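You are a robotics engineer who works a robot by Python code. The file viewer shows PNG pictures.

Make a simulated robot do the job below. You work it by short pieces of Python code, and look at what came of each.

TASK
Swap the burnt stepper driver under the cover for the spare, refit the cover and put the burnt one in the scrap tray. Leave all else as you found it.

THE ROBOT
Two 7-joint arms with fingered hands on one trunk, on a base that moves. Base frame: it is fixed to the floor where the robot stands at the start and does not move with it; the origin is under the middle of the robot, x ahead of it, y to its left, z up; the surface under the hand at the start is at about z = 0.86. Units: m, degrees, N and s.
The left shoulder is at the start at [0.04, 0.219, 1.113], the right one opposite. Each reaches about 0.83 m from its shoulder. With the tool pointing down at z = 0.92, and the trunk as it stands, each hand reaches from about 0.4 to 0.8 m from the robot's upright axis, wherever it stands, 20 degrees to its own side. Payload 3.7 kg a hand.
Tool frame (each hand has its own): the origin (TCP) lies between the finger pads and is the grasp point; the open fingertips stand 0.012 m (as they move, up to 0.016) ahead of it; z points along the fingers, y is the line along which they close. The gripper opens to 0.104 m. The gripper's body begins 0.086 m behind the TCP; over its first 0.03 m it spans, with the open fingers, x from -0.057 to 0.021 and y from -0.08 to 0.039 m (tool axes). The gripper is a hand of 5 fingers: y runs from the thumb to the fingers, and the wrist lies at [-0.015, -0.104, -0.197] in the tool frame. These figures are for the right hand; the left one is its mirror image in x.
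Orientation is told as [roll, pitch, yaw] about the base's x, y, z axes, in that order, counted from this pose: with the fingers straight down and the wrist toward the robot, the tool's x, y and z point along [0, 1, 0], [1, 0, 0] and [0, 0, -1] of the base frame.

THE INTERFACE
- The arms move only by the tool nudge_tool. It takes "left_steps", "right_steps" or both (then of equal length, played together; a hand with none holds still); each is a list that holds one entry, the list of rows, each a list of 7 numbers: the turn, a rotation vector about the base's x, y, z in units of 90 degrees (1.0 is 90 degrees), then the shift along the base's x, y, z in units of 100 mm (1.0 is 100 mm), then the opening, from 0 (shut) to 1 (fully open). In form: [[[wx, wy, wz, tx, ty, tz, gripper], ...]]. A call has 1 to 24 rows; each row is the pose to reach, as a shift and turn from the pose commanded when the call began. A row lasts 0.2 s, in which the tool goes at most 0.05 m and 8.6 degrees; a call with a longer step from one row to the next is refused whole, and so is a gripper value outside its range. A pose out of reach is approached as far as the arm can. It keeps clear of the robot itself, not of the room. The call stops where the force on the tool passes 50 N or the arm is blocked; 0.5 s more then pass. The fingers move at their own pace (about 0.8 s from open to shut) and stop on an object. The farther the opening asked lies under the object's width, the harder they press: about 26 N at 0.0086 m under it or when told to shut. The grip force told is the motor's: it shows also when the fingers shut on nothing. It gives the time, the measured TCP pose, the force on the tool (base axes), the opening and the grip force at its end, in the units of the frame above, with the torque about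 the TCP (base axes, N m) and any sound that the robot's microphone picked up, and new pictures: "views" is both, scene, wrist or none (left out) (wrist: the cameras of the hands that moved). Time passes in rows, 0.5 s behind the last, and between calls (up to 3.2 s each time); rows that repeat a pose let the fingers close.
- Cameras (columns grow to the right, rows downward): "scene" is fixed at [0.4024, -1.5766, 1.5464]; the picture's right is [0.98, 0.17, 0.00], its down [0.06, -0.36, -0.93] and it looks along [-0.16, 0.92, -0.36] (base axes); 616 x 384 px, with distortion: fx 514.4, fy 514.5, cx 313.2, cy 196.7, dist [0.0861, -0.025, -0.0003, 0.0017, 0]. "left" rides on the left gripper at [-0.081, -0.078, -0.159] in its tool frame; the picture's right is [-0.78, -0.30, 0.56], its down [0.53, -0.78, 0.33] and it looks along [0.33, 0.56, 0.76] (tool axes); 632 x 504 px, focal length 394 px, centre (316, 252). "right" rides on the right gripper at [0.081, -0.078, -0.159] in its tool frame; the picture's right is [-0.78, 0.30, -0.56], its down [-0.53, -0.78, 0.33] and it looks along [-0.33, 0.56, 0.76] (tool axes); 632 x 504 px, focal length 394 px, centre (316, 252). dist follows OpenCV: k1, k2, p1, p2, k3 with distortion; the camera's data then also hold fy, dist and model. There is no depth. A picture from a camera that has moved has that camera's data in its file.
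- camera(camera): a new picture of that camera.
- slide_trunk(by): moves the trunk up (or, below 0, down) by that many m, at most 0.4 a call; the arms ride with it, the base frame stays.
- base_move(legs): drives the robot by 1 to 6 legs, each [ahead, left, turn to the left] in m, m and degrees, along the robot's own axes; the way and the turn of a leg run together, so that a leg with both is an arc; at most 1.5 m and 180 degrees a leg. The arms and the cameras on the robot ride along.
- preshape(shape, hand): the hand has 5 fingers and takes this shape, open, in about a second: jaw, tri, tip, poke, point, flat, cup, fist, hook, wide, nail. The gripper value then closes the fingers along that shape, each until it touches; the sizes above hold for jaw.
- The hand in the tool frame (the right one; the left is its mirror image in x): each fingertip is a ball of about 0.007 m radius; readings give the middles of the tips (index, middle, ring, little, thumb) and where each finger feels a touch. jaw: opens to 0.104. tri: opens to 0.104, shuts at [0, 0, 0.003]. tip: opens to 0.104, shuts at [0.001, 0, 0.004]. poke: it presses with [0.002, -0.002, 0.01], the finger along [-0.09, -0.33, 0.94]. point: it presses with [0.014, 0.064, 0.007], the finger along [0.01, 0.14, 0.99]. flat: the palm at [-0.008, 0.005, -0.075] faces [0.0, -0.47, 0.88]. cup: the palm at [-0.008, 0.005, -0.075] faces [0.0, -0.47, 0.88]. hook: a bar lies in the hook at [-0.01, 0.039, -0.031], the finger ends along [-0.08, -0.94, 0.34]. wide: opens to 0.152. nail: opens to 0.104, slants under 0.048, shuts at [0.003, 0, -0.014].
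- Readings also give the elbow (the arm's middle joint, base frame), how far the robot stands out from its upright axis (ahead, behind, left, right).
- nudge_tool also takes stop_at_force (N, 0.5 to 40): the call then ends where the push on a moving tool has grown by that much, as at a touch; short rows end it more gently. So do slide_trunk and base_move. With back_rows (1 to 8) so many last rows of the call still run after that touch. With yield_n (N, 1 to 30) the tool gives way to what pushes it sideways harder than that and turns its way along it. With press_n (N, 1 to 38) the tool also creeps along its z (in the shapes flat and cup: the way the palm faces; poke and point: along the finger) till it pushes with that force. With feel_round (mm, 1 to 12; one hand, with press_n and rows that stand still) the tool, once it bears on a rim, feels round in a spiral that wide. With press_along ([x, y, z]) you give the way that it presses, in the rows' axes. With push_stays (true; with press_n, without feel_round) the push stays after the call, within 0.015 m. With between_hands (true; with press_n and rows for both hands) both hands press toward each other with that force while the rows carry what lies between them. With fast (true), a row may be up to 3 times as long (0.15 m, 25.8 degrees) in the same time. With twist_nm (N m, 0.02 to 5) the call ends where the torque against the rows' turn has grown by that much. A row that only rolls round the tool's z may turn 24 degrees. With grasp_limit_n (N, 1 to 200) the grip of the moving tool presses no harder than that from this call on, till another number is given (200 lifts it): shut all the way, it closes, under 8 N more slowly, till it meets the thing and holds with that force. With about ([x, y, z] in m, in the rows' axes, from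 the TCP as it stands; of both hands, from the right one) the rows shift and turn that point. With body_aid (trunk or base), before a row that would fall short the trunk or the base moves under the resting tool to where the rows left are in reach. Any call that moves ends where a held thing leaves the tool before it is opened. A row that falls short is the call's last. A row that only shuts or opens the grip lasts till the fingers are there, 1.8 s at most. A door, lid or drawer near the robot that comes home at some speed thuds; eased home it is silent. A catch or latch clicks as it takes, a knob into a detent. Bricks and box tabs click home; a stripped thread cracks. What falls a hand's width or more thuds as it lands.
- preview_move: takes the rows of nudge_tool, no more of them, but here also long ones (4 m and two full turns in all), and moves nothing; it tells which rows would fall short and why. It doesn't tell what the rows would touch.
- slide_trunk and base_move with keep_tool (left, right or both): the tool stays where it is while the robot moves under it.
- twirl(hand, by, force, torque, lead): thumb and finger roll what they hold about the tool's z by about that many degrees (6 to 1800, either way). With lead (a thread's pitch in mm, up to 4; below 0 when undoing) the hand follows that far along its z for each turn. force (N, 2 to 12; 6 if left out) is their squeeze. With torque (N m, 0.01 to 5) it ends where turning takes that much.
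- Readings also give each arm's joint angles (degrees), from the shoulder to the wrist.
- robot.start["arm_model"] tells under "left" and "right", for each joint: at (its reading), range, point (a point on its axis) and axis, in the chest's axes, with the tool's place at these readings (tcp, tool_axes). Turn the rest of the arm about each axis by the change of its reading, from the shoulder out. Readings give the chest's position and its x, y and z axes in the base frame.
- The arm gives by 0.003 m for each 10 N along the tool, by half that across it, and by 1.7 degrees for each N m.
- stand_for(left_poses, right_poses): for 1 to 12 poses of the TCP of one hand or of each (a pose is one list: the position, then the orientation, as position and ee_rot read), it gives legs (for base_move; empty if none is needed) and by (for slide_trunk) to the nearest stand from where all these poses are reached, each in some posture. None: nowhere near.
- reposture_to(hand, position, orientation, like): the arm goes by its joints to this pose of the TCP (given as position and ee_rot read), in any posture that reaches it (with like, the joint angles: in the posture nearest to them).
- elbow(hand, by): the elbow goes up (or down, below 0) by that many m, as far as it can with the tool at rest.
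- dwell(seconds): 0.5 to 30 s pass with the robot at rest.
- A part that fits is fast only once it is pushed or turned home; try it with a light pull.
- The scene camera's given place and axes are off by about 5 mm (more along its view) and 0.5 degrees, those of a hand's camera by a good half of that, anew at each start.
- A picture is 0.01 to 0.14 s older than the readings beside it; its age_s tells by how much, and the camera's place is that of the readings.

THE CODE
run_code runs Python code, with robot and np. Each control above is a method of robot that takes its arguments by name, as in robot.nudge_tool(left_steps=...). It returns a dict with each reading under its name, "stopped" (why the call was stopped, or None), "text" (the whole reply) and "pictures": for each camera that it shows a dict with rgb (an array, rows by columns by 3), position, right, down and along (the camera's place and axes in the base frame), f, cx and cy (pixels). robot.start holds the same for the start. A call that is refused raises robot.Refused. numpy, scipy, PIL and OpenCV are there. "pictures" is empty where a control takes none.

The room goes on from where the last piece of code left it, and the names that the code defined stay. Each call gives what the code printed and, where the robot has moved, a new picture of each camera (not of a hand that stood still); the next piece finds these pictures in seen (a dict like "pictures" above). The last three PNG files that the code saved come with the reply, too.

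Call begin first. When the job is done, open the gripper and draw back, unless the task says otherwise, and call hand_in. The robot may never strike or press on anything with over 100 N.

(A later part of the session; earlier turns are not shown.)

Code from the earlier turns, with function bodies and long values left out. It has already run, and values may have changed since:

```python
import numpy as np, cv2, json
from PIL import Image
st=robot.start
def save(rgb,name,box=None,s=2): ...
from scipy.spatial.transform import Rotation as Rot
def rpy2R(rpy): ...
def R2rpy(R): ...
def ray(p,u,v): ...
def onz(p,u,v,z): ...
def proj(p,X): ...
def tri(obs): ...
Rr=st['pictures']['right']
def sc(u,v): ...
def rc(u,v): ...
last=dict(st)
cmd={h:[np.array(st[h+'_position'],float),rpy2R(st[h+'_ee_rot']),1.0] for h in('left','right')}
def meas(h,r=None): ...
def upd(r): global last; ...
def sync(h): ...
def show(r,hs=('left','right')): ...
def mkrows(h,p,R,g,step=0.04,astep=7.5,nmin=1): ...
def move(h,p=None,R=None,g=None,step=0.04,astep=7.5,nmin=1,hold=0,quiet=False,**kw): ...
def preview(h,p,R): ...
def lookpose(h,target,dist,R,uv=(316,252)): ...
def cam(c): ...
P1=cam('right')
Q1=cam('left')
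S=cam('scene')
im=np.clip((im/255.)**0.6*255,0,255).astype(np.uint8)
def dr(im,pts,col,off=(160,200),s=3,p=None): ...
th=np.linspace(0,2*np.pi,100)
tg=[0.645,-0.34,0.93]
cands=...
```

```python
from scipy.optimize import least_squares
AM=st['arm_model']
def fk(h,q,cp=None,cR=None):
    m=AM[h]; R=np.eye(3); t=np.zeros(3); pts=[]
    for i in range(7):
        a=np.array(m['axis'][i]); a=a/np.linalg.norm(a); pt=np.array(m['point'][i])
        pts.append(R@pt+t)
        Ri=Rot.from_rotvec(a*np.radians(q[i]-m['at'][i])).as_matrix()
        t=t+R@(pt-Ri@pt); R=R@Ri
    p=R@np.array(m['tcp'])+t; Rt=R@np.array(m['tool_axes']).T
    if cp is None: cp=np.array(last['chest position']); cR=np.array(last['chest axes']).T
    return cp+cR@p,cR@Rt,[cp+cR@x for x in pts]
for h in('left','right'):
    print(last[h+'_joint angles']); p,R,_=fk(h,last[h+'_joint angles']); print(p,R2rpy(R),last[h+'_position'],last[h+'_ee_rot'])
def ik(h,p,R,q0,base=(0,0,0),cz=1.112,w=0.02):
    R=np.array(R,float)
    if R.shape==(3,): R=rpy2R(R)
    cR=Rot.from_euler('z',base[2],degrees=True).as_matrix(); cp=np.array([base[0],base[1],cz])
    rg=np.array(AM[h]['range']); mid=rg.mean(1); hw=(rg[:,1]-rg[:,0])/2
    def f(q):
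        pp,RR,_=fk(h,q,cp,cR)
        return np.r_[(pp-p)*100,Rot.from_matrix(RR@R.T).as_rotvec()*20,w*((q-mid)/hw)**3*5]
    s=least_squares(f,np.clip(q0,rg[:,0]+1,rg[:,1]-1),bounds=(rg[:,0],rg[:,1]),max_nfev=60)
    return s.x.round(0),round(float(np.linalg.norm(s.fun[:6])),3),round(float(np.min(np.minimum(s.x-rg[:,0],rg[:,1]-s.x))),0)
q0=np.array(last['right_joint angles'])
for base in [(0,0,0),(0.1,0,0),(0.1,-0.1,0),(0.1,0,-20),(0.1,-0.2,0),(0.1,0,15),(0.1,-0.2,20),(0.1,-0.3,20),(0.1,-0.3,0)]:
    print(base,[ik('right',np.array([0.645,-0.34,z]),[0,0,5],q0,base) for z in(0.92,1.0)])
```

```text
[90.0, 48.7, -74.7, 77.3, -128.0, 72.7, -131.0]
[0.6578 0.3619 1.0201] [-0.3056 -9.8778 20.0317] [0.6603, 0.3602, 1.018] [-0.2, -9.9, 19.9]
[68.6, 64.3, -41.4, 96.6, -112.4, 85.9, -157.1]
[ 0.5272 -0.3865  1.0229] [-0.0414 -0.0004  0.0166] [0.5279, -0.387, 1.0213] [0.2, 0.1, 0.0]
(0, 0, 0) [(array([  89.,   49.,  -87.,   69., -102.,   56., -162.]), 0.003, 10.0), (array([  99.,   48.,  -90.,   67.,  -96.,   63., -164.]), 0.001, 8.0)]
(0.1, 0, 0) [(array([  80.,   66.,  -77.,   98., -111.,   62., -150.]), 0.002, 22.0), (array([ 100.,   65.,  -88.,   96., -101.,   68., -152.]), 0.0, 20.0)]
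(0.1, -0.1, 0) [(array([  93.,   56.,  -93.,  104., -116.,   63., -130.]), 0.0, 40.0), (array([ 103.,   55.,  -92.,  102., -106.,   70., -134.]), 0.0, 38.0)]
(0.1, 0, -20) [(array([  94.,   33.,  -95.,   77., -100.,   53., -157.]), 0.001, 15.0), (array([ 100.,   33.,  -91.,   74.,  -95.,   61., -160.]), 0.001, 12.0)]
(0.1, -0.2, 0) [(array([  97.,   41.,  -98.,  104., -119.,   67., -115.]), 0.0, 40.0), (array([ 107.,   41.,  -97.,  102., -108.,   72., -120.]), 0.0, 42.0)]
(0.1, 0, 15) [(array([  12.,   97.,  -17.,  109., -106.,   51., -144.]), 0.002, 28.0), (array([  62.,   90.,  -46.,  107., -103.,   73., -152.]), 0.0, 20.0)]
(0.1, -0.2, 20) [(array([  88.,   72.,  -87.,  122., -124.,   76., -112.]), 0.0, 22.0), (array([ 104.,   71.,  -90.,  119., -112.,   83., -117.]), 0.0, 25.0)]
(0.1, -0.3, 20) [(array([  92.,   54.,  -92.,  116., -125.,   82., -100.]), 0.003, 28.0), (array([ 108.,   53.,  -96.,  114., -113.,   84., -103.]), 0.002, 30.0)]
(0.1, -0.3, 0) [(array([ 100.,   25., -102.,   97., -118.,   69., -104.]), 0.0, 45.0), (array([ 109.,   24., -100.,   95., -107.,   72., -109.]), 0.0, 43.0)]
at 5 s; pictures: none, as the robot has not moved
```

```python
for z in(0.1,0.2,0.3,0.4): print(z,onz(Rr,0,360,z),onz(Rr,153,417,z),onz(Rr,146,417,0))
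r=move('left',[0.50,0.36,1.08],[0,0,0])
r=move('right',[0.50,-0.33,1.06],[0,0,0])
r=upd(robot.base_move(legs=[[0.09,-0.15,0]])); print(r['text'])
sync('left');sync('right')
```

```text
0.1 [ 0.4629 -0.1105  0.1   ] [ 0.4795 -0.482   0.1   ] [ 0.482  -0.4853  0.    ]
0.2 [ 0.4549 -0.1214  0.2   ] [ 0.47   -0.4611  0.2   ] [ 0.482  -0.4853  0.    ]
0.3 [ 0.4469 -0.1324  0.3   ] [ 0.4606 -0.4402  0.3   ] [ 0.482  -0.4853  0.    ]
0.4 [ 0.4389 -0.1434  0.4   ] [ 0.4512 -0.4193  0.4   ] [ 0.482  -0.4853  0.    ]
t 6.5 stopped None
  left [0.5024, 0.3628, 1.0782] [0.1, -0.2, -0.1] F [-0.4, 0.5, 0.5] T [0.01, 0.01, -0.01] open 0.1036 gf 0.1
t 7.9 stopped None
  right [0.4992, -0.3289, 1.0612] [0.1, 0.1, 0.0] F [0.5, 0.0, -0.1] T [0.02, 0.02, 0.0] open 0.1036 gf 0.1
clock: 10.0
left_position: [0.591, 0.2073, 1.077]
left_ee_rot: [-0.2, 0.1, -0.1]
left_contact_force: [-0.3, 0.2, 0.4]
left_torque: [0.01, 0.0, 0.0]
left_opening: 0.1036
left_gripper_force: 0.1
left_shape: jaw
left_fingertips: [[-0.0055, 0.0577, 0.0029], [0.0114, 0.0588, 0.0041], [0.0281, 0.0605, -0.0002], [0.0433, 0.0568, -0.0196], [-0.0003, -0.0584, 0.0024]]
left_joint angles: [95.5, 68.6, -66.5, 100.8, -101.8, 86.0, -149.6]
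left_elbow: [0.2603, 0.3533, 1.1377]
right_position: [0.5902, -0.4843, 1.0603]
right_ee_rot: [0.1, 0.1, 0.0]
right_contact_force: [1.0, -0.9, -0.4]
right_torque: [-0.02, -0.01, 0.0]
right_opening: 0.1036
right_gripper_force: 0.1
right_shape: jaw
right_fingertips: [[0.0061, 0.0571, 0.0035], [-0.0114, 0.0591, 0.0037], [-0.0275, 0.0588, -0.0003], [-0.0434, 0.0564, -0.0184], [-0.0002, -0.0582, 0.0024]]
right_joint angles: [74.8, 60.6, -41.4, 105.5, -112.0, 96.2, -146.7]
right_elbow: [0.2935, -0.6419, 1.0896]
trunk travel left (down, up): [-0.354, 0.117]
robot x, y, heading: [0.0875, -0.1546, -0.1]
stands out: [0.578, 0.371, 0.578, 0.566]
chest position: [0.0912, -0.1541, 1.1159]
chest axes: [[1.0, -0.0001, -0.0018], [0.0001, 1.0, 0.0001], [0.0018, -0.0001, 1.0]]
at 10 s; pictures: scene, right, left
```

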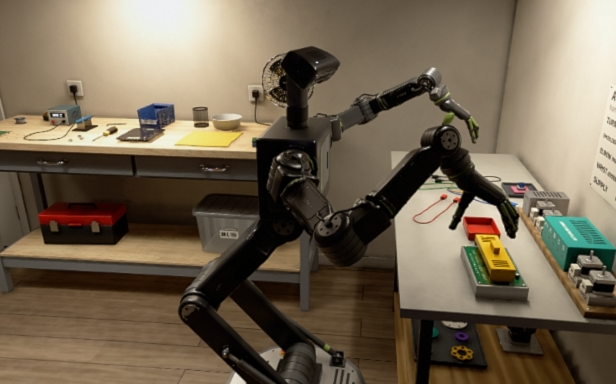

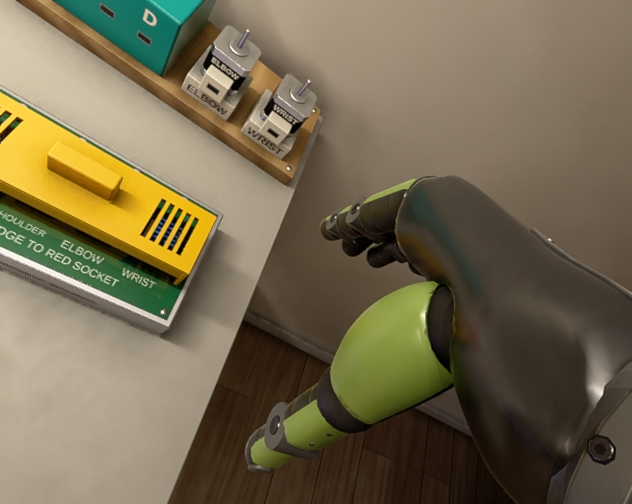

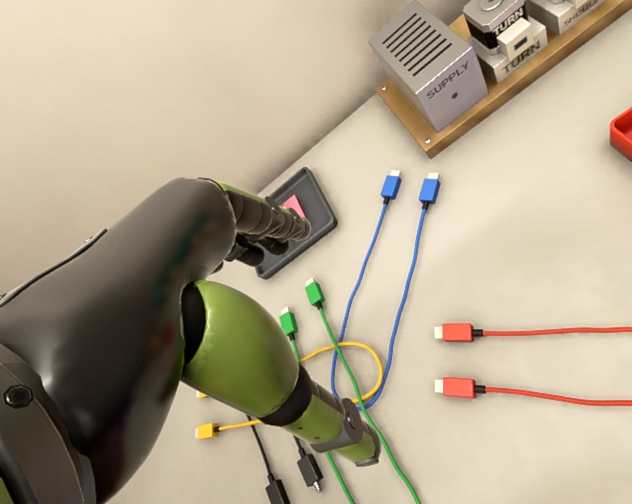

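```python
views=[]
def snap(h='right',n=1):
    c=cam(h); c=dict(c); 
    return c
cands=[([0,0,0],0.29,(220,180)),([0,0,35],0.29,(220,170)),([0,0,-35],0.29,(230,170)),([-20,-10,0],0.27,(200,200)),([15,20,10],0.29,(230,150))]
for R,d,uv in cands:
    p=lookpose('right',tg,d,R,uv); t=preview('right',p,R); print(R,p,t)
    if t.startswith('every') and p[2]>0.995:
        r=move('right',p,R,hold=2,views='wrist',quiet=True)
        r2=robot.camera(camera='right')
        views.append(dict(r2['pictures']['right'])); print(list(r2.keys()))
W=np.vstack([np.hstack([v['rgb'] for v in (views+[views[0]]*6)[i:i+3]]) for i in(0,3)])
Image.fromarray(W).save('a.png')
```

```text
[0, 0, 0] [ 0.5487 -0.409   1.0047] every row is in reach
right fingertips at the last pose, as now bent (base frame): [[0.606, -0.402, 1.002], [0.607, -0.419, 1.001], [0.607, -0.436, 1.005], [0.605, -0.451, 1.024], [0.489, -0.408, 1.003]]
['stopped', 'text', 'taken', 'pictures']
[0, 0, 35] [ 0.6041 -0.4575  1.0014] right hand would fall short: row 5 (row 5: joint 7 at its end (1 is at the shoulder); short by 0.014 m and 7.0 degrees; another posture of the arm reaches the last pose; with body_aid the robot looks for a place from which the rows are in reach)
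right fingertips at the last pose, as now bent (base frame): [[0.647, -0.418, 0.999], [0.658, -0.431, 0.998], [0.667, -0.445, 1.002], [0.674, -0.459, 1.021], [0.555, -0.49, 1.0]]
[0, 0, -35] [ 0.5213 -0.3355  0.9987] every row is in reach
right fingertips at the last pose, as now bent (base frame): [[0.571, -0.362, 0.996], [0.562, -0.377, 0.995], [0.552, -0.391, 0.999], [0.542, -0.402, 1.018], [0.472, -0.3, 0.997]]
['stopped', 'text', 'taken', 'pictures']
[-20, -10, 0] [ 0.561  -0.385   1.0066] every row is in reach
right fingertips at the last pose, as now bent (base frame): [[0.618, -0.379, 1.013], [0.618, -0.395, 1.018], [0.616, -0.41, 1.027], [0.61, -0.417, 1.049], [0.502, -0.384, 0.995]]
['stopped', 'text', 'taken', 'pictures']
[15, 20, 10] [ 0.5694 -0.443   1.0063] every row is in reach
right fingertips at the last pose, as now bent (base frame): [[0.62, -0.426, 0.986], [0.622, -0.442, 0.98], [0.625, -0.459, 0.98], [0.632, -0.478, 0.994], [0.513, -0.451, 1.025]]
['stopped', 'text', 'taken', 'pictures']
at 18 s; pictures: scene, right, a.png
```

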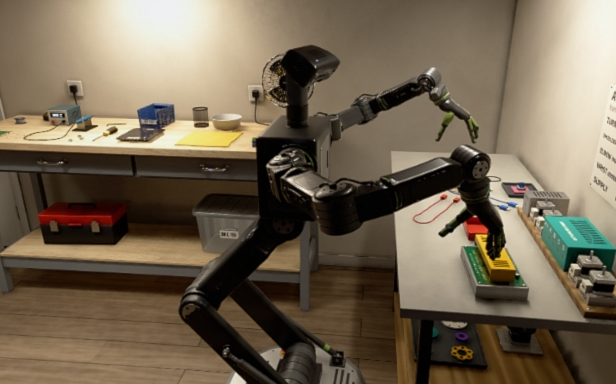

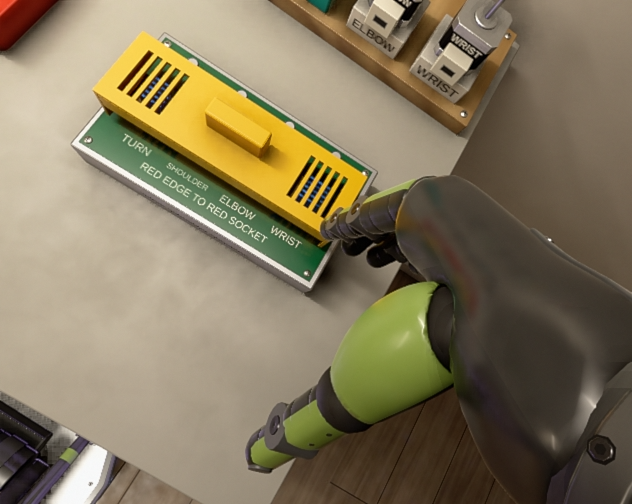

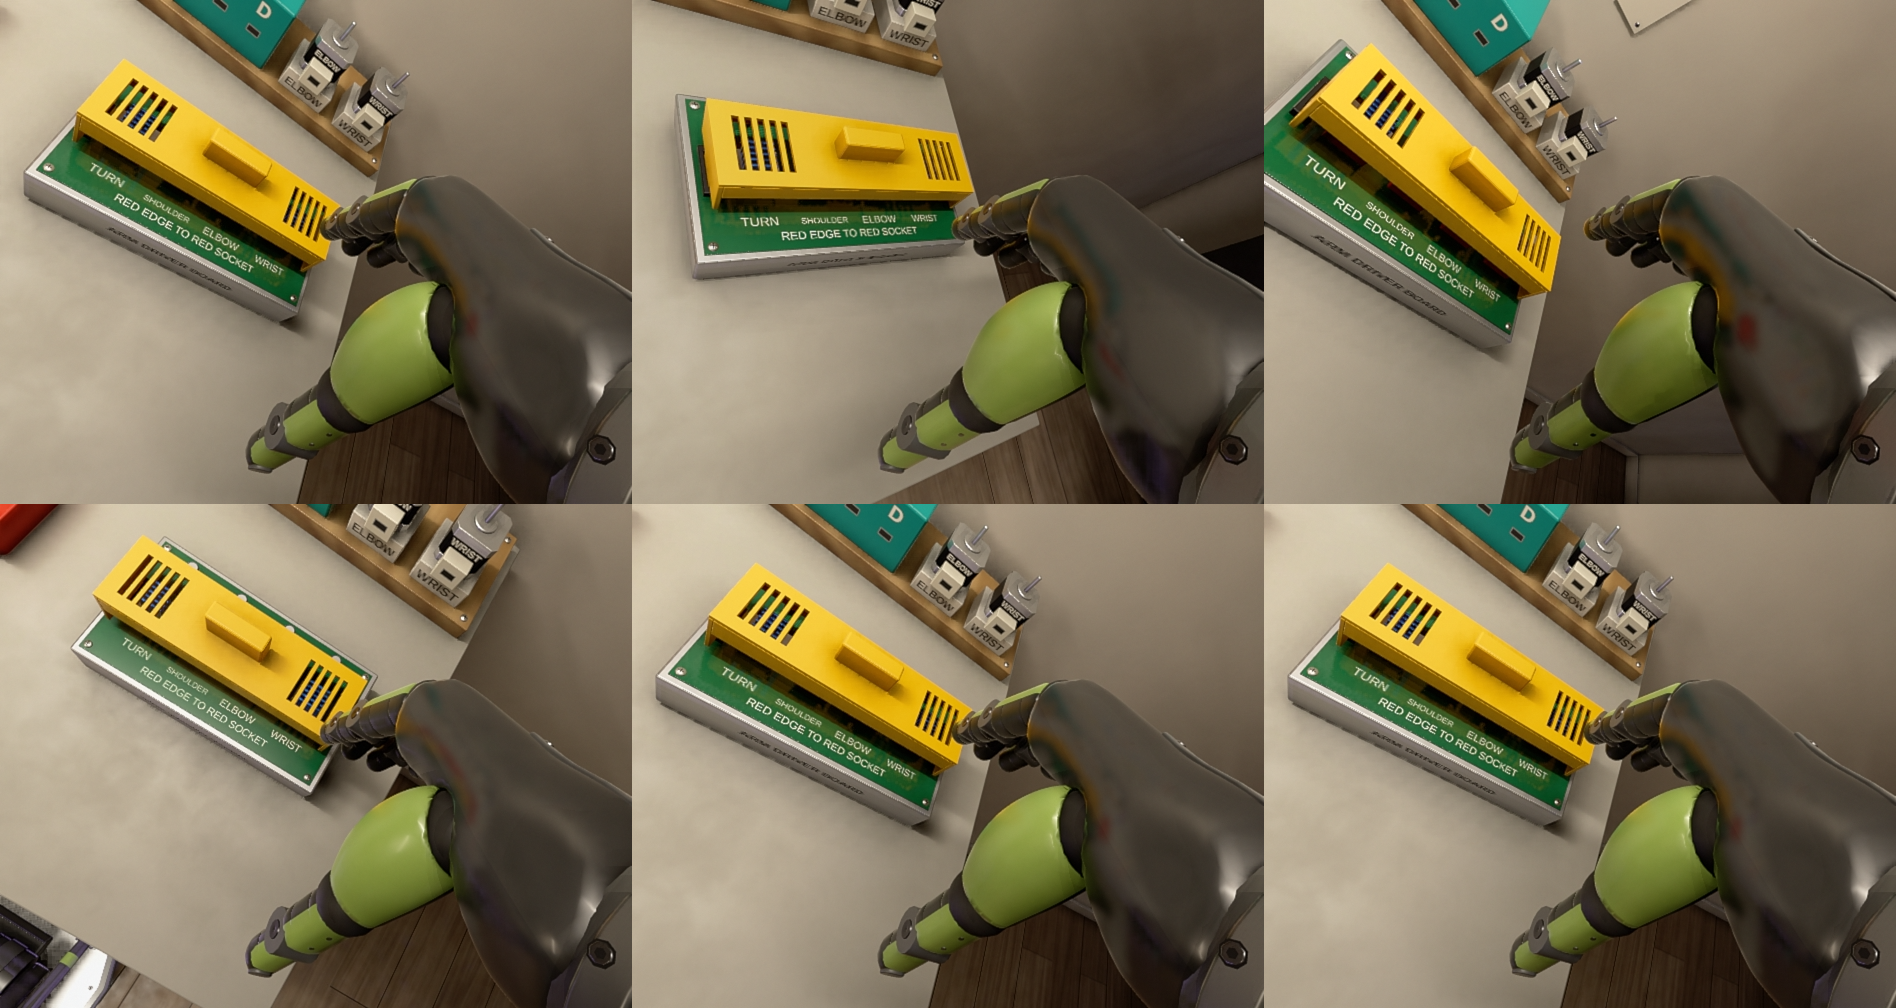

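```python
def ortho(p,z,c,half,res=0.00025,yaw=0):
    # picture up = +x (turned by yaw), left = +y ; half=(hx,hy)
    nx=int(round(2*half[0]/res)); ny=int(round(2*half[1]/res))
    a=half[0]-(np.arange(nx)+0.5)*res; b=half[1]-(np.arange(ny)+0.5)*res
    A,B=np.meshgrid(a,b,indexing='ij'); cs,sn=np.cos(np.radians(yaw)),np.sin(np.radians(yaw))
    X=np.stack([c[0]+cs*A-sn*B,c[1]+sn*A+cs*B,z+0*A],-1).reshape(-1,3)
    uv=proj(p,X).reshape(nx,ny,2).astype(np.float32)
    return cv2.remap(np.asarray(p['rgb']),uv[...,0],uv[...,1],cv2.INTER_CUBIC)
V=[dict(P1)]+views
ims=[np.hstack([ortho(v,z,(0.645,-0.34),(0.06,0.115),0.0003) for z in(0.892,0.941)]) for v in V]
Image.fromarray(np.vstack(ims)).save('a.png')
```

```text
at 18 s; pictures: a.png
```

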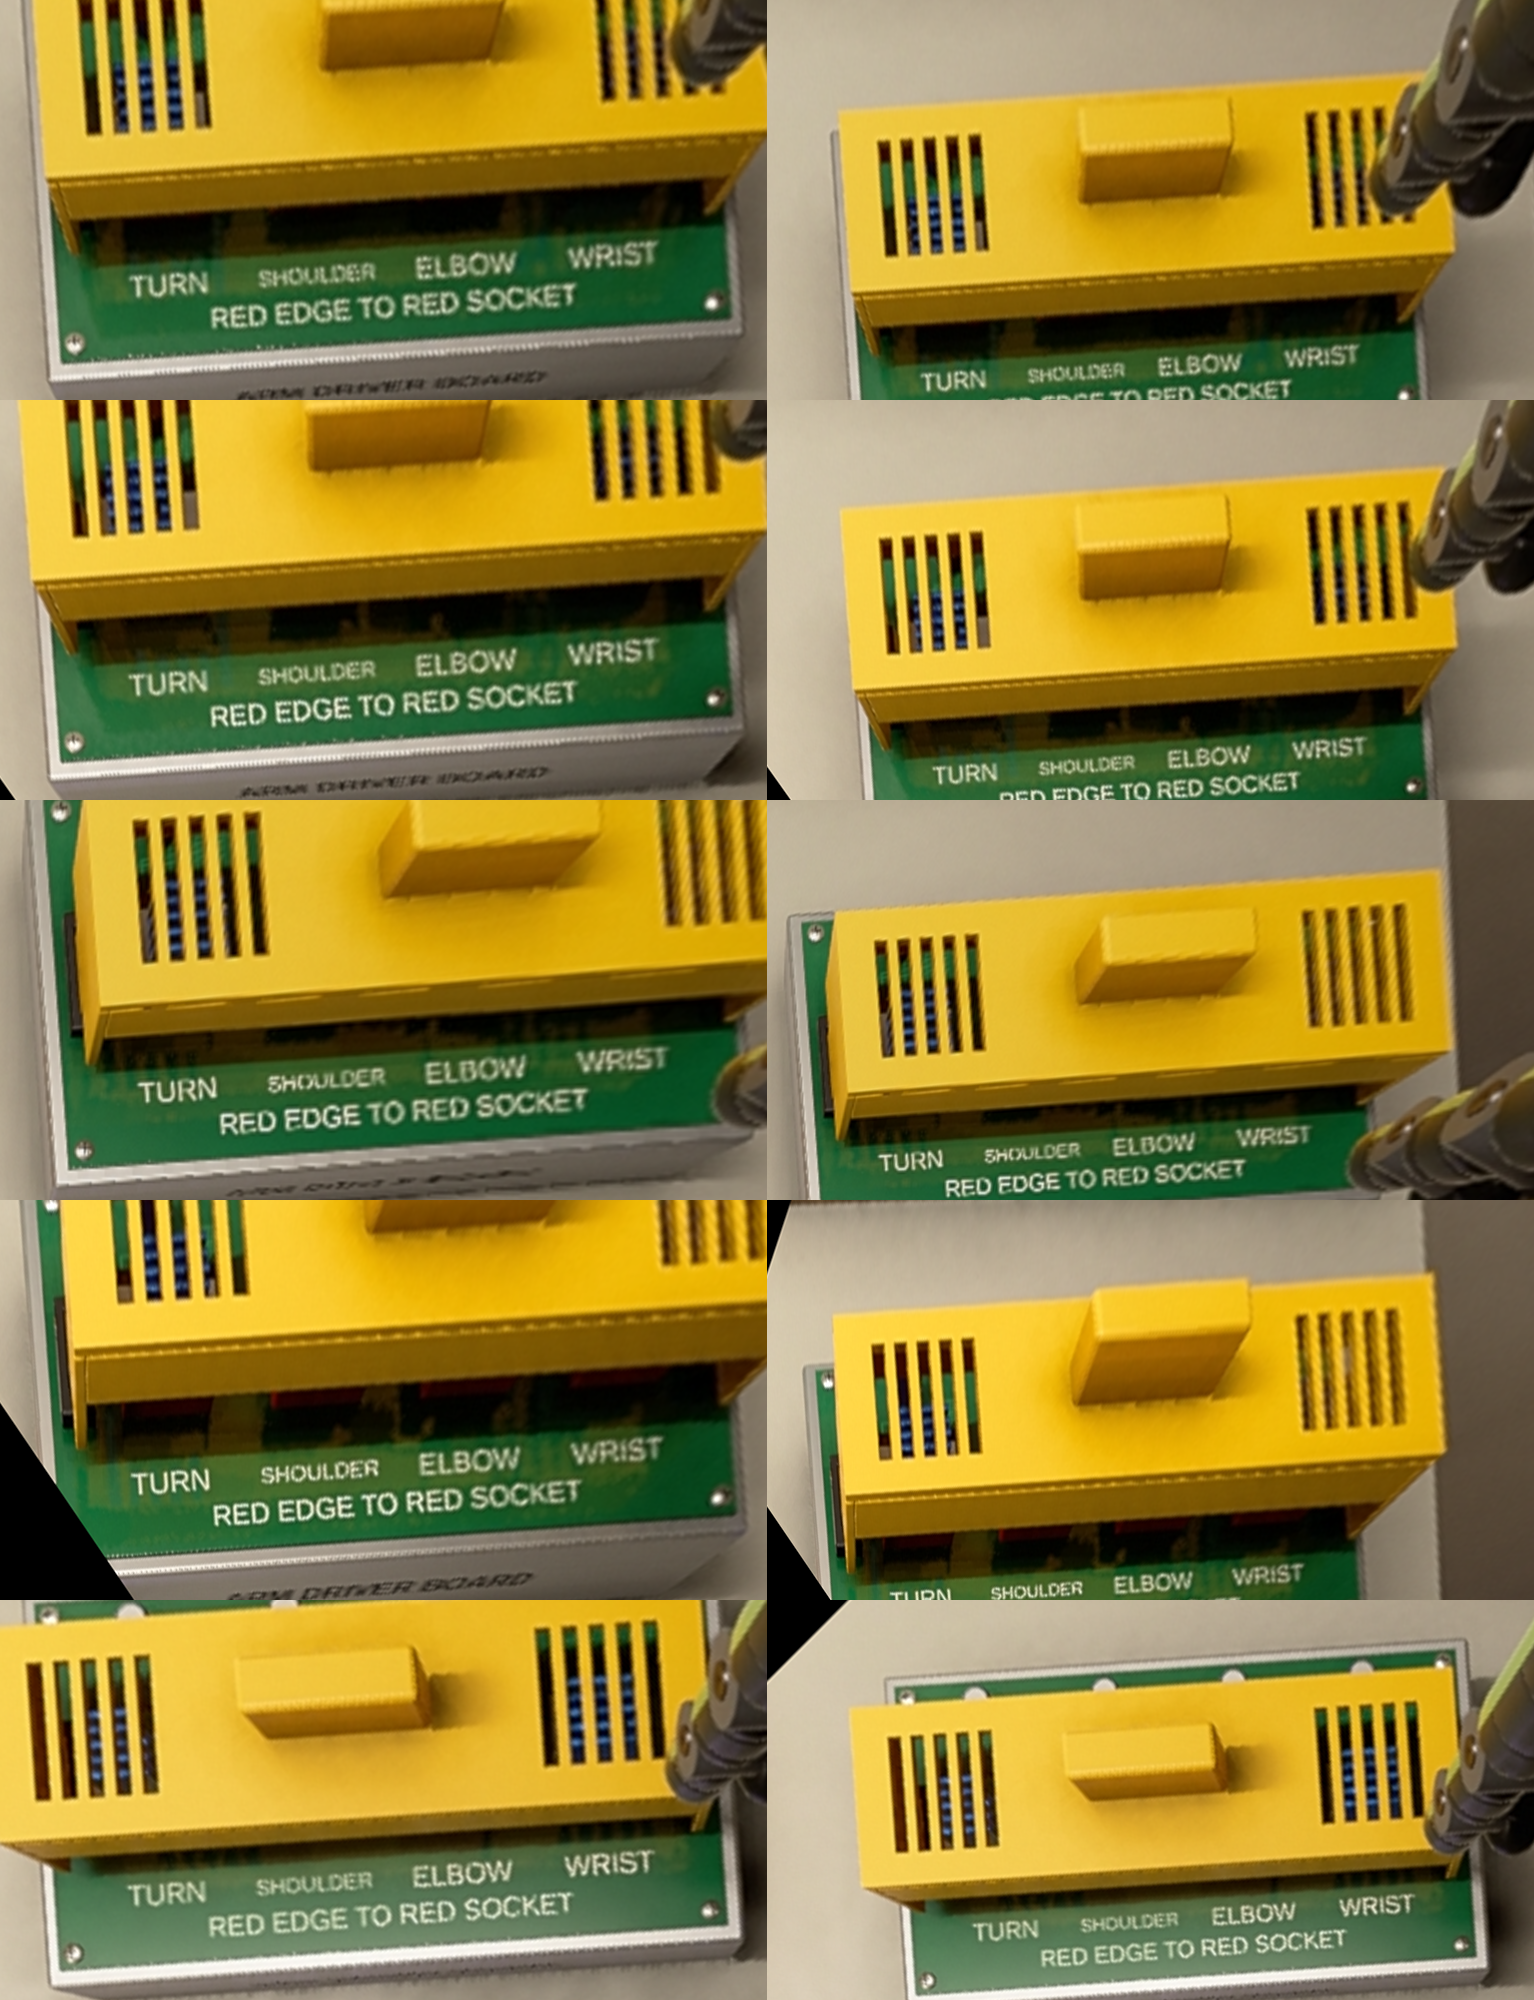

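```python
def gray(im): return cv2.cvtColor(im,cv2.COLOR_RGB2GRAY).astype(np.float32)
def match(ref,v,X,half=(0.006,0.008),search=0.006,res=0.0002):
    T=gray(ortho(ref,X[2],X,half,res)); I=gray(ortho(v,X[2],X,(half[0]+search,half[1]+search),res))
    m=cv2.matchTemplate(I,T,cv2.TM_CCOEFF_NORMED); _,mx,_,(j,i)=cv2.minMaxLoc(m)
    if i in(0,m.shape[0]-1) or j in(0,m.shape[1]-1): return None,0
    di=0.5*(m[i-1,j]-m[i+1,j])/(m[i-1,j]-2*m[i,j]+m[i+1,j]); dj=0.5*(m[i,j-1]-m[i,j+1])/(m[i,j-1]-2*m[i,j]+m[i,j+1])
    Y=np.array(X)+[search-(i+di)*res,search-(j+dj)*res,0]
    return proj(v,Y)[0],mx
def o2w(u,v,z): return np.array([0.705-(v+0.5)*0.0003,-0.225-(u+0.5)*0.0003,z])
ref=V[1]
feats=[o2w(u,v-400,0.892) for u,v in [(75,742),(150,684),(190,682),(290,674),(345,671),(440,662),(495,659),(590,653),(635,650),(240,715),(310,710),(380,705),(450,700),(510,696),(555,693),(715,698)]]
fe2=[o2w(u-767,v-400,0.941) for u,v in [(885,540),(975,533),(893,653),(985,647),(1313,510),(1320,622),(1400,504),(843,510),(855,690)]]
obs=[]
for k,X in enumerate(feats+fe2):
    for i,v in enumerate(V):
        uv,s=match(ref,v,X,half=(0.006,0.008) if k<len(feats) else (0.004,0.005),search=0.005)
        if s>0.8: obs.append((k,i,uv,s))
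print(len(obs))
def corr(v,he,dp=None):
    # he: shift (m) and rotvec (rad) in camera axes
    C=np.stack([v['right'],v['down'],v['along']],1); U,_,Vt=np.linalg.svd(C); C=U@Vt
    pos=np.array(v['position'])+C@he[:3]; C2=C@Rot.from_rotvec(he[3:6]).as_matrix()
    if dp is not None:
        Rd=Rot.from_rotvec(dp[3:]).as_matrix(); tcp=pos+C2@np.array([0.0,0.05,0.185])
        pos=tcp+Rd@(pos-tcp)+dp[:3]; C2=Rd@C2
    w=dict(v); w.update(position=pos,right=C2[:,0],down=C2[:,1],along=C2[:,2]); return w
def bundle(V,obs,X0,he0=np.zeros(6),sp=0.0005,sa=0.0015):
    nV=len(V); nX=len(X0)
    def f(x):
        he=x[:6]; dps=x[6:6+6*nV].reshape(nV,6); X=x[6+6*nV:].reshape(nX,3)
        W=[corr(v,he,d) for v,d in zip(V,dps)]
        P=[proj(w,X) for w in W]
        r=[(P[i][k]-uv)/0.25 for k,i,uv,s in obs]
        return np.r_[np.concatenate(r),he[:3]/0.003,he[3:]/0.005,(dps/np.array([sp]*3+[sa]*3)).ravel(),((X-X0)/0.05).ravel()]
    s=least_squares(f,np.r_[he0,np.zeros(6*nV),np.array(X0).ravel()],loss='soft_l1',x_scale=0.001)
    x=s.x; cov=np.linalg.inv(s.jac.T@s.jac)
    print('rms px',np.sqrt(np.mean(s.fun[:2*len(obs)]**2))*0.25,'he',x[:3]*1000,np.degrees(x[3:6]),'sd',np.sqrt(np.diag(cov))[:3]*1000,np.degrees(np.sqrt(np.diag(cov))[3:6]))
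    return x[:6],x[6:6+6*nV].reshape(nV,6),x[6+6*nV:].reshape(nX,3)
HE,dps,XF=bundle(V,obs,np.array(feats+fe2))
print(dps*1000);print(XF)
```

```text
118
rms px 0.7231864831528095 he [-0.7813  0.9509 -2.0388] [-0.0701 -0.0891 -0.1   ] sd [1.4444 1.3486 2.7272] [0.163  0.2056 0.208 ]
[[-0.0064 -0.1041  0.2106 -0.9343 -0.1908  1.2325]
 [-0.5378  0.0603 -0.2807  0.4874  0.6934 -0.5927]
 [ 0.2326  0.0528 -0.4769  0.1123  0.2059 -0.294 ]
 [-0.3013 -0.349   0.2838 -0.1033 -0.2231 -0.1478]
 [ 0.821   0.3241  0.1549  0.5698 -0.3316 -0.0554]]
[[ 0.5976 -0.2475  0.895 ]
 [ 0.6143 -0.2699  0.8958]
 [ 0.6149 -0.2817  0.8958]
 [ 0.6173 -0.3113  0.8958]
 [ 0.6182 -0.3276  0.8957]
 [ 0.6208 -0.3557  0.8958]
 [ 0.6218 -0.372   0.8957]
 [ 0.6235 -0.4002  0.8957]
 [ 0.6244 -0.4135  0.8957]
 [ 0.6051 -0.2965  0.8959]
 [ 0.6066 -0.3173  0.8958]
 [ 0.6081 -0.338   0.8958]
 [ 0.6096 -0.3587  0.8958]
 [ 0.6108 -0.3764  0.8958]
 [ 0.6117 -0.3898  0.8958]
 [ 0.6101 -0.437   0.896 ]
 [ 0.6653 -0.2577  0.9347]
 [ 0.6667 -0.2853  0.9354]
 [ 0.6303 -0.2602  0.9347]
 [ 0.6322 -0.2886  0.9348]
 [ 0.6747 -0.3899  0.9344]
 [ 0.6399 -0.392   0.9345]
 [ 0.6708 -0.4117  0.9399]
 [ 0.6741 -0.2451  0.9352]
 [ 0.6187 -0.2485  0.9351]]
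at 18 s; pictures: none, as the robot has not moved
```

```python
VC=[corr(v,HE,d) for v,d in zip(V,dps)]
def grid(im,half,res,step=0.005,major=2):
    im=im.copy(); ov=im.copy()
    H,W=im.shape[:2]
    for k in range(-int(half[0]/step),int(half[0]/step)+1):
        y=int(round((half[0]-k*step)/res-0.5)); cv2.line(ov,(0,y),(W,y),(255,0,255) if k==0 else (0,255,255),1)
        if k%major==0: cv2.putText(im,str(round(k*step*1000)),(2,y-2),0,0.4,(255,255,255),1); cv2.putText(ov,str(round(k*step*1000)),(2,y-2),0,0.4,(255,255,255),1)
    for k in range(-int(half[1]/step),int(half[1]/step)+1):
        x=int(round((half[1]-k*step)/res-0.5)); cv2.line(ov,(x,0),(x,H),(255,0,255) if k==0 else (0,255,255),1)
        if k%major==0: cv2.putText(im,str(round(k*step*1000)),(x+2,12),0,0.4,(255,255,255),1); cv2.putText(ov,str(round(k*step*1000)),(x+2,12),0,0.4,(255,255,255),1)
    return cv2.addWeighted(im,0.7,ov,0.3,0)
C0=(0.6527,-0.3385)
ims=[grid(ortho(VC[i],0.935,C0,(0.035,0.1),0.00015,4.0),(0.035,0.1),0.00015,0.01,1) for i in(2,3,4)]
Image.fromarray(np.vstack(ims)).save('a.png')
ims=[np.hstack([grid(ortho(VC[i],z,C0,(0.02,0.035),0.00015,4.0),(0.02,0.035),0.00015) for z in(0.95,0.953,0.956)]) for i in(1,2,3,4)]
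Image.fromarray(np.vstack(ims)).save('b.png')
```

```text
at 18 s; pictures: a.png, b.png
```

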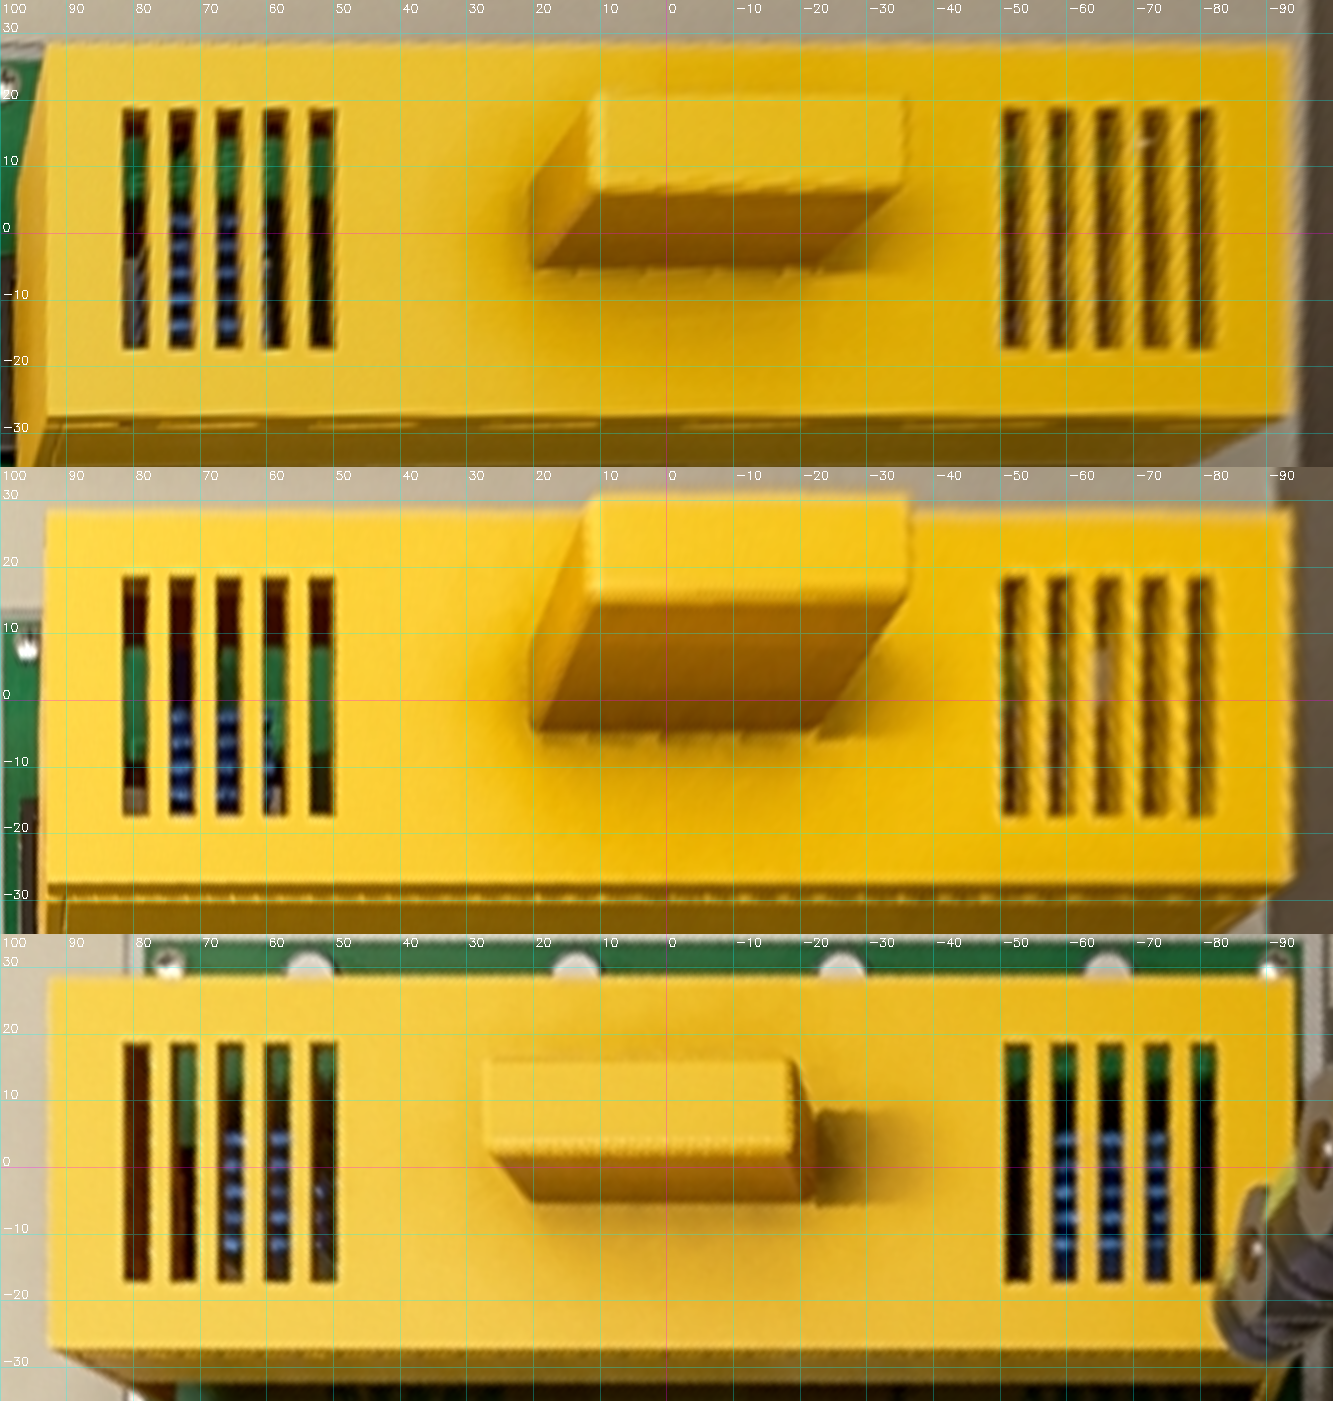

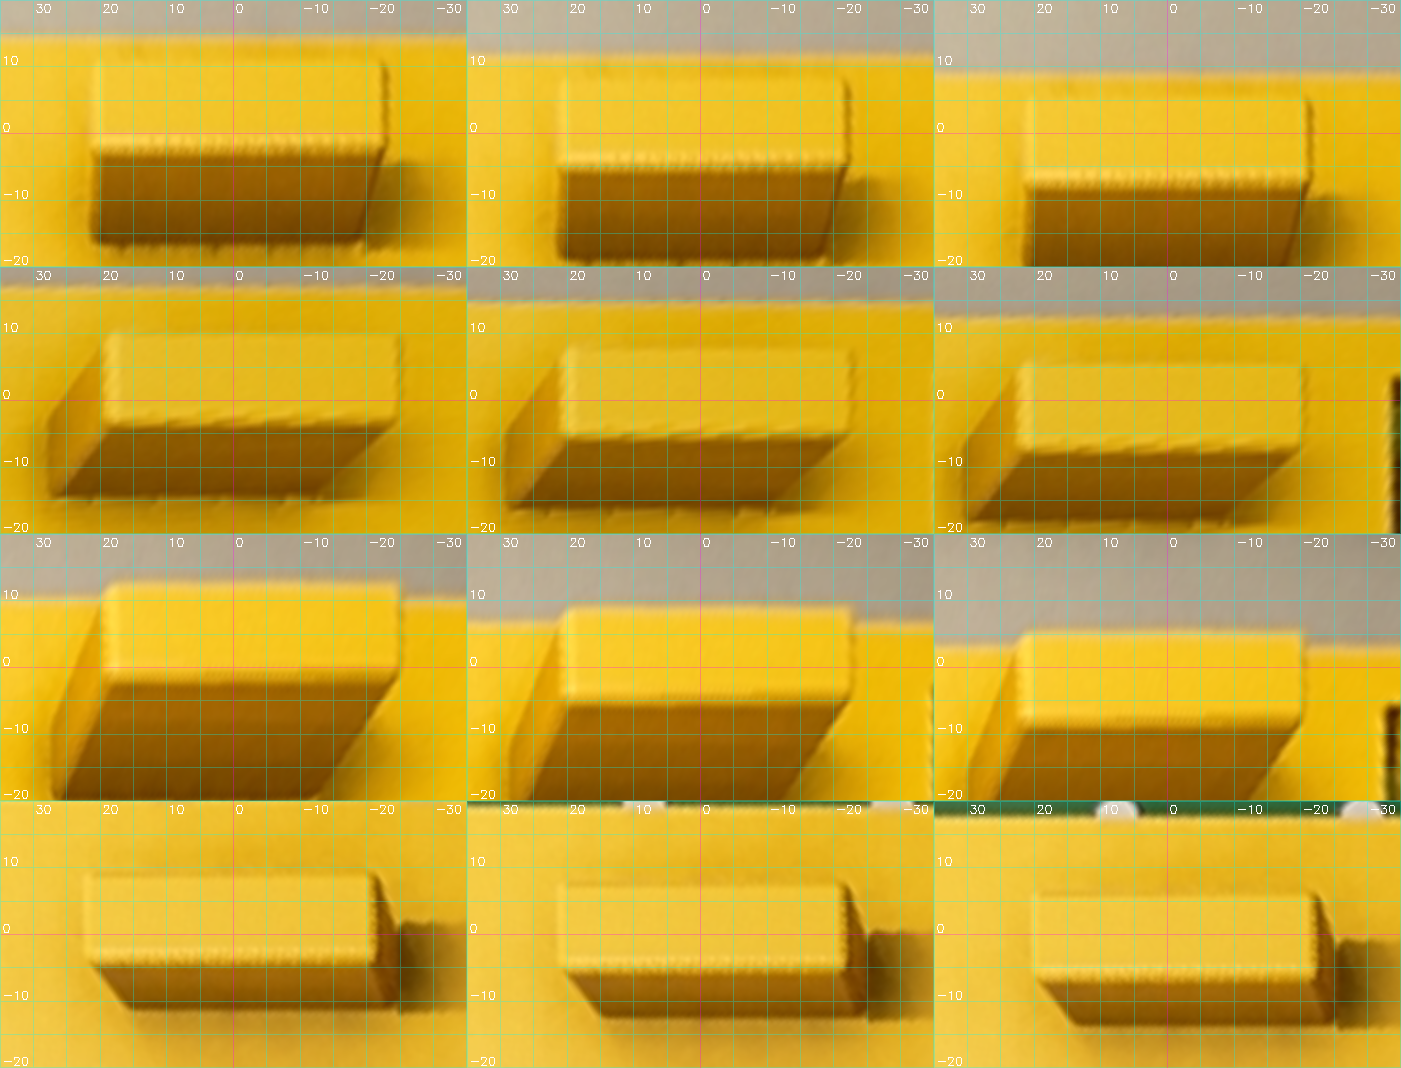

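```python
move('right',[0.55,-0.34,1.03],[0,0,4],quiet=True)
ims=[];tipviews=[]
for shp in('tip','tri'):
    r=upd(robot.preshape(shape=shp,hand='right')); cmd['right'][2]=1
    for g in(0.35,0.15):
        r=move('right',g=g,hold=2,quiet=True,views='wrist')
        print(shp,g,r['right_opening'],r['right_fingertips'])
        c=dict(r['pictures']['right']); p,R=meas('right'); tips=np.array(r['right_fingertips'])
        tipviews.append((c,p,R,tips))
        w=corr(c,HE); Xs=p+tips@R.T; uv=proj(w,Xs)
        im=cv2.resize(c['rgb'][200:420,220:480],None,fx=3,fy=3,interpolation=cv2.INTER_CUBIC)
        for X,a in zip(Xs,uv):
            d=(X-w['position'])@w['along']
            cv2.circle(im,(int((a[0]-220+0.5)*3),int((a[1]-200+0.5)*3)),int(0.007/d*393.7*3),(255,0,0),1)
        ims.append(im)
Image.fromarray(np.vstack([np.hstack(ims[:2]),np.hstack(ims[2:])])).save('a.png')
print(r['text'])
```

```text
tip 0.35 0.0349 [[0.0013, 0.0235, 0.004], [-0.0088, -0.0033, -0.047], [-0.0253, -0.0064, -0.0555], [-0.0368, -0.008, -0.0624], [0.0002, -0.0248, 0.0032]]
tip 0.15 0.0146 [[0.0, 0.0138, 0.0048], [-0.0088, -0.0033, -0.047], [-0.0252, -0.0069, -0.0558], [-0.0355, -0.0076, -0.0616], [-0.0005, -0.0151, 0.0031]]
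tri 0.35 0.0368 [[0.0092, 0.0251, 0.0037], [-0.0091, 0.0247, 0.0036], [-0.0252, -0.0069, -0.0558], [-0.0355, -0.0076, -0.0616], [0.0002, -0.0266, 0.0025]]
tri 0.15 0.0144 [[0.0092, 0.0148, 0.0043], [-0.0086, 0.0147, 0.0032], [-0.0252, -0.0069, -0.0558], [-0.0355, -0.0076, -0.0616], [0.0006, -0.0157, 0.0034]]
clock: 27.9
left_position: [0.5914, 0.2088, 1.0775]
left_ee_rot: [-0.2, 0.1, -0.1]
left_contact_force: [-0.1, 0.1, -0.8]
left_mean force: [-0.07, 0.17, 0.06]
left_torque: [-0.02, 0.0, 0.0]
left_opening: 0.1036
left_gripper_force: 0.1
left_shape: jaw
left_fingertips: [[-0.0055, 0.0577, 0.0029], [0.0114, 0.0588, 0.0041], [0.0281, 0.0605, -0.0002], [0.0433, 0.0568, -0.0196], [-0.0003, -0.0584, 0.0024]]
left_joint angles: [93.6, 68.6, -64.7, 101.2, -102.5, 86.1, -149.6]
left_elbow: [0.2592, 0.3538, 1.1382]
right_position: [0.5477, -0.3381, 1.0294]
right_ee_rot: [-0.1, 0.1, 4.1]
right_contact_force: [-0.1, -0.2, 0.0]
right_mean force: [0.12, 0.11, -0.16]
right_torque: [0.03, 0.0, 0.03]
right_opening: 0.0144
right_gripper_force: 0.1
right_shape: tri
right_fingertips: [[0.0092, 0.0148, 0.0043], [-0.0086, 0.0147, 0.0032], [-0.0252, -0.0069, -0.0558], [-0.0355, -0.0076, -0.0616], [0.0006, -0.0157, 0.0034]]
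right_joint angles: [108.9, 55.3, -89.9, 121.8, -105.7, 80.8, -115.9]
right_elbow: [0.3153, -0.624, 1.1843]
right joints allow a turn about the tool's z of: [310.0, -40.0]
trunk travel left (down, up): [-0.359, 0.113]
robot x, y, heading: [0.0875, -0.1545, -0.1]
stands out: [0.577, 0.37, 0.579, 0.53]
chest position: [0.0894, -0.153, 1.1183]
chest axes: [[1.0, 0.0, -0.0016], [0.0, 1.0, -0.0006], [0.0016, 0.0006, 1.0]]
at 28 s; pictures: scene, right, a.png
```

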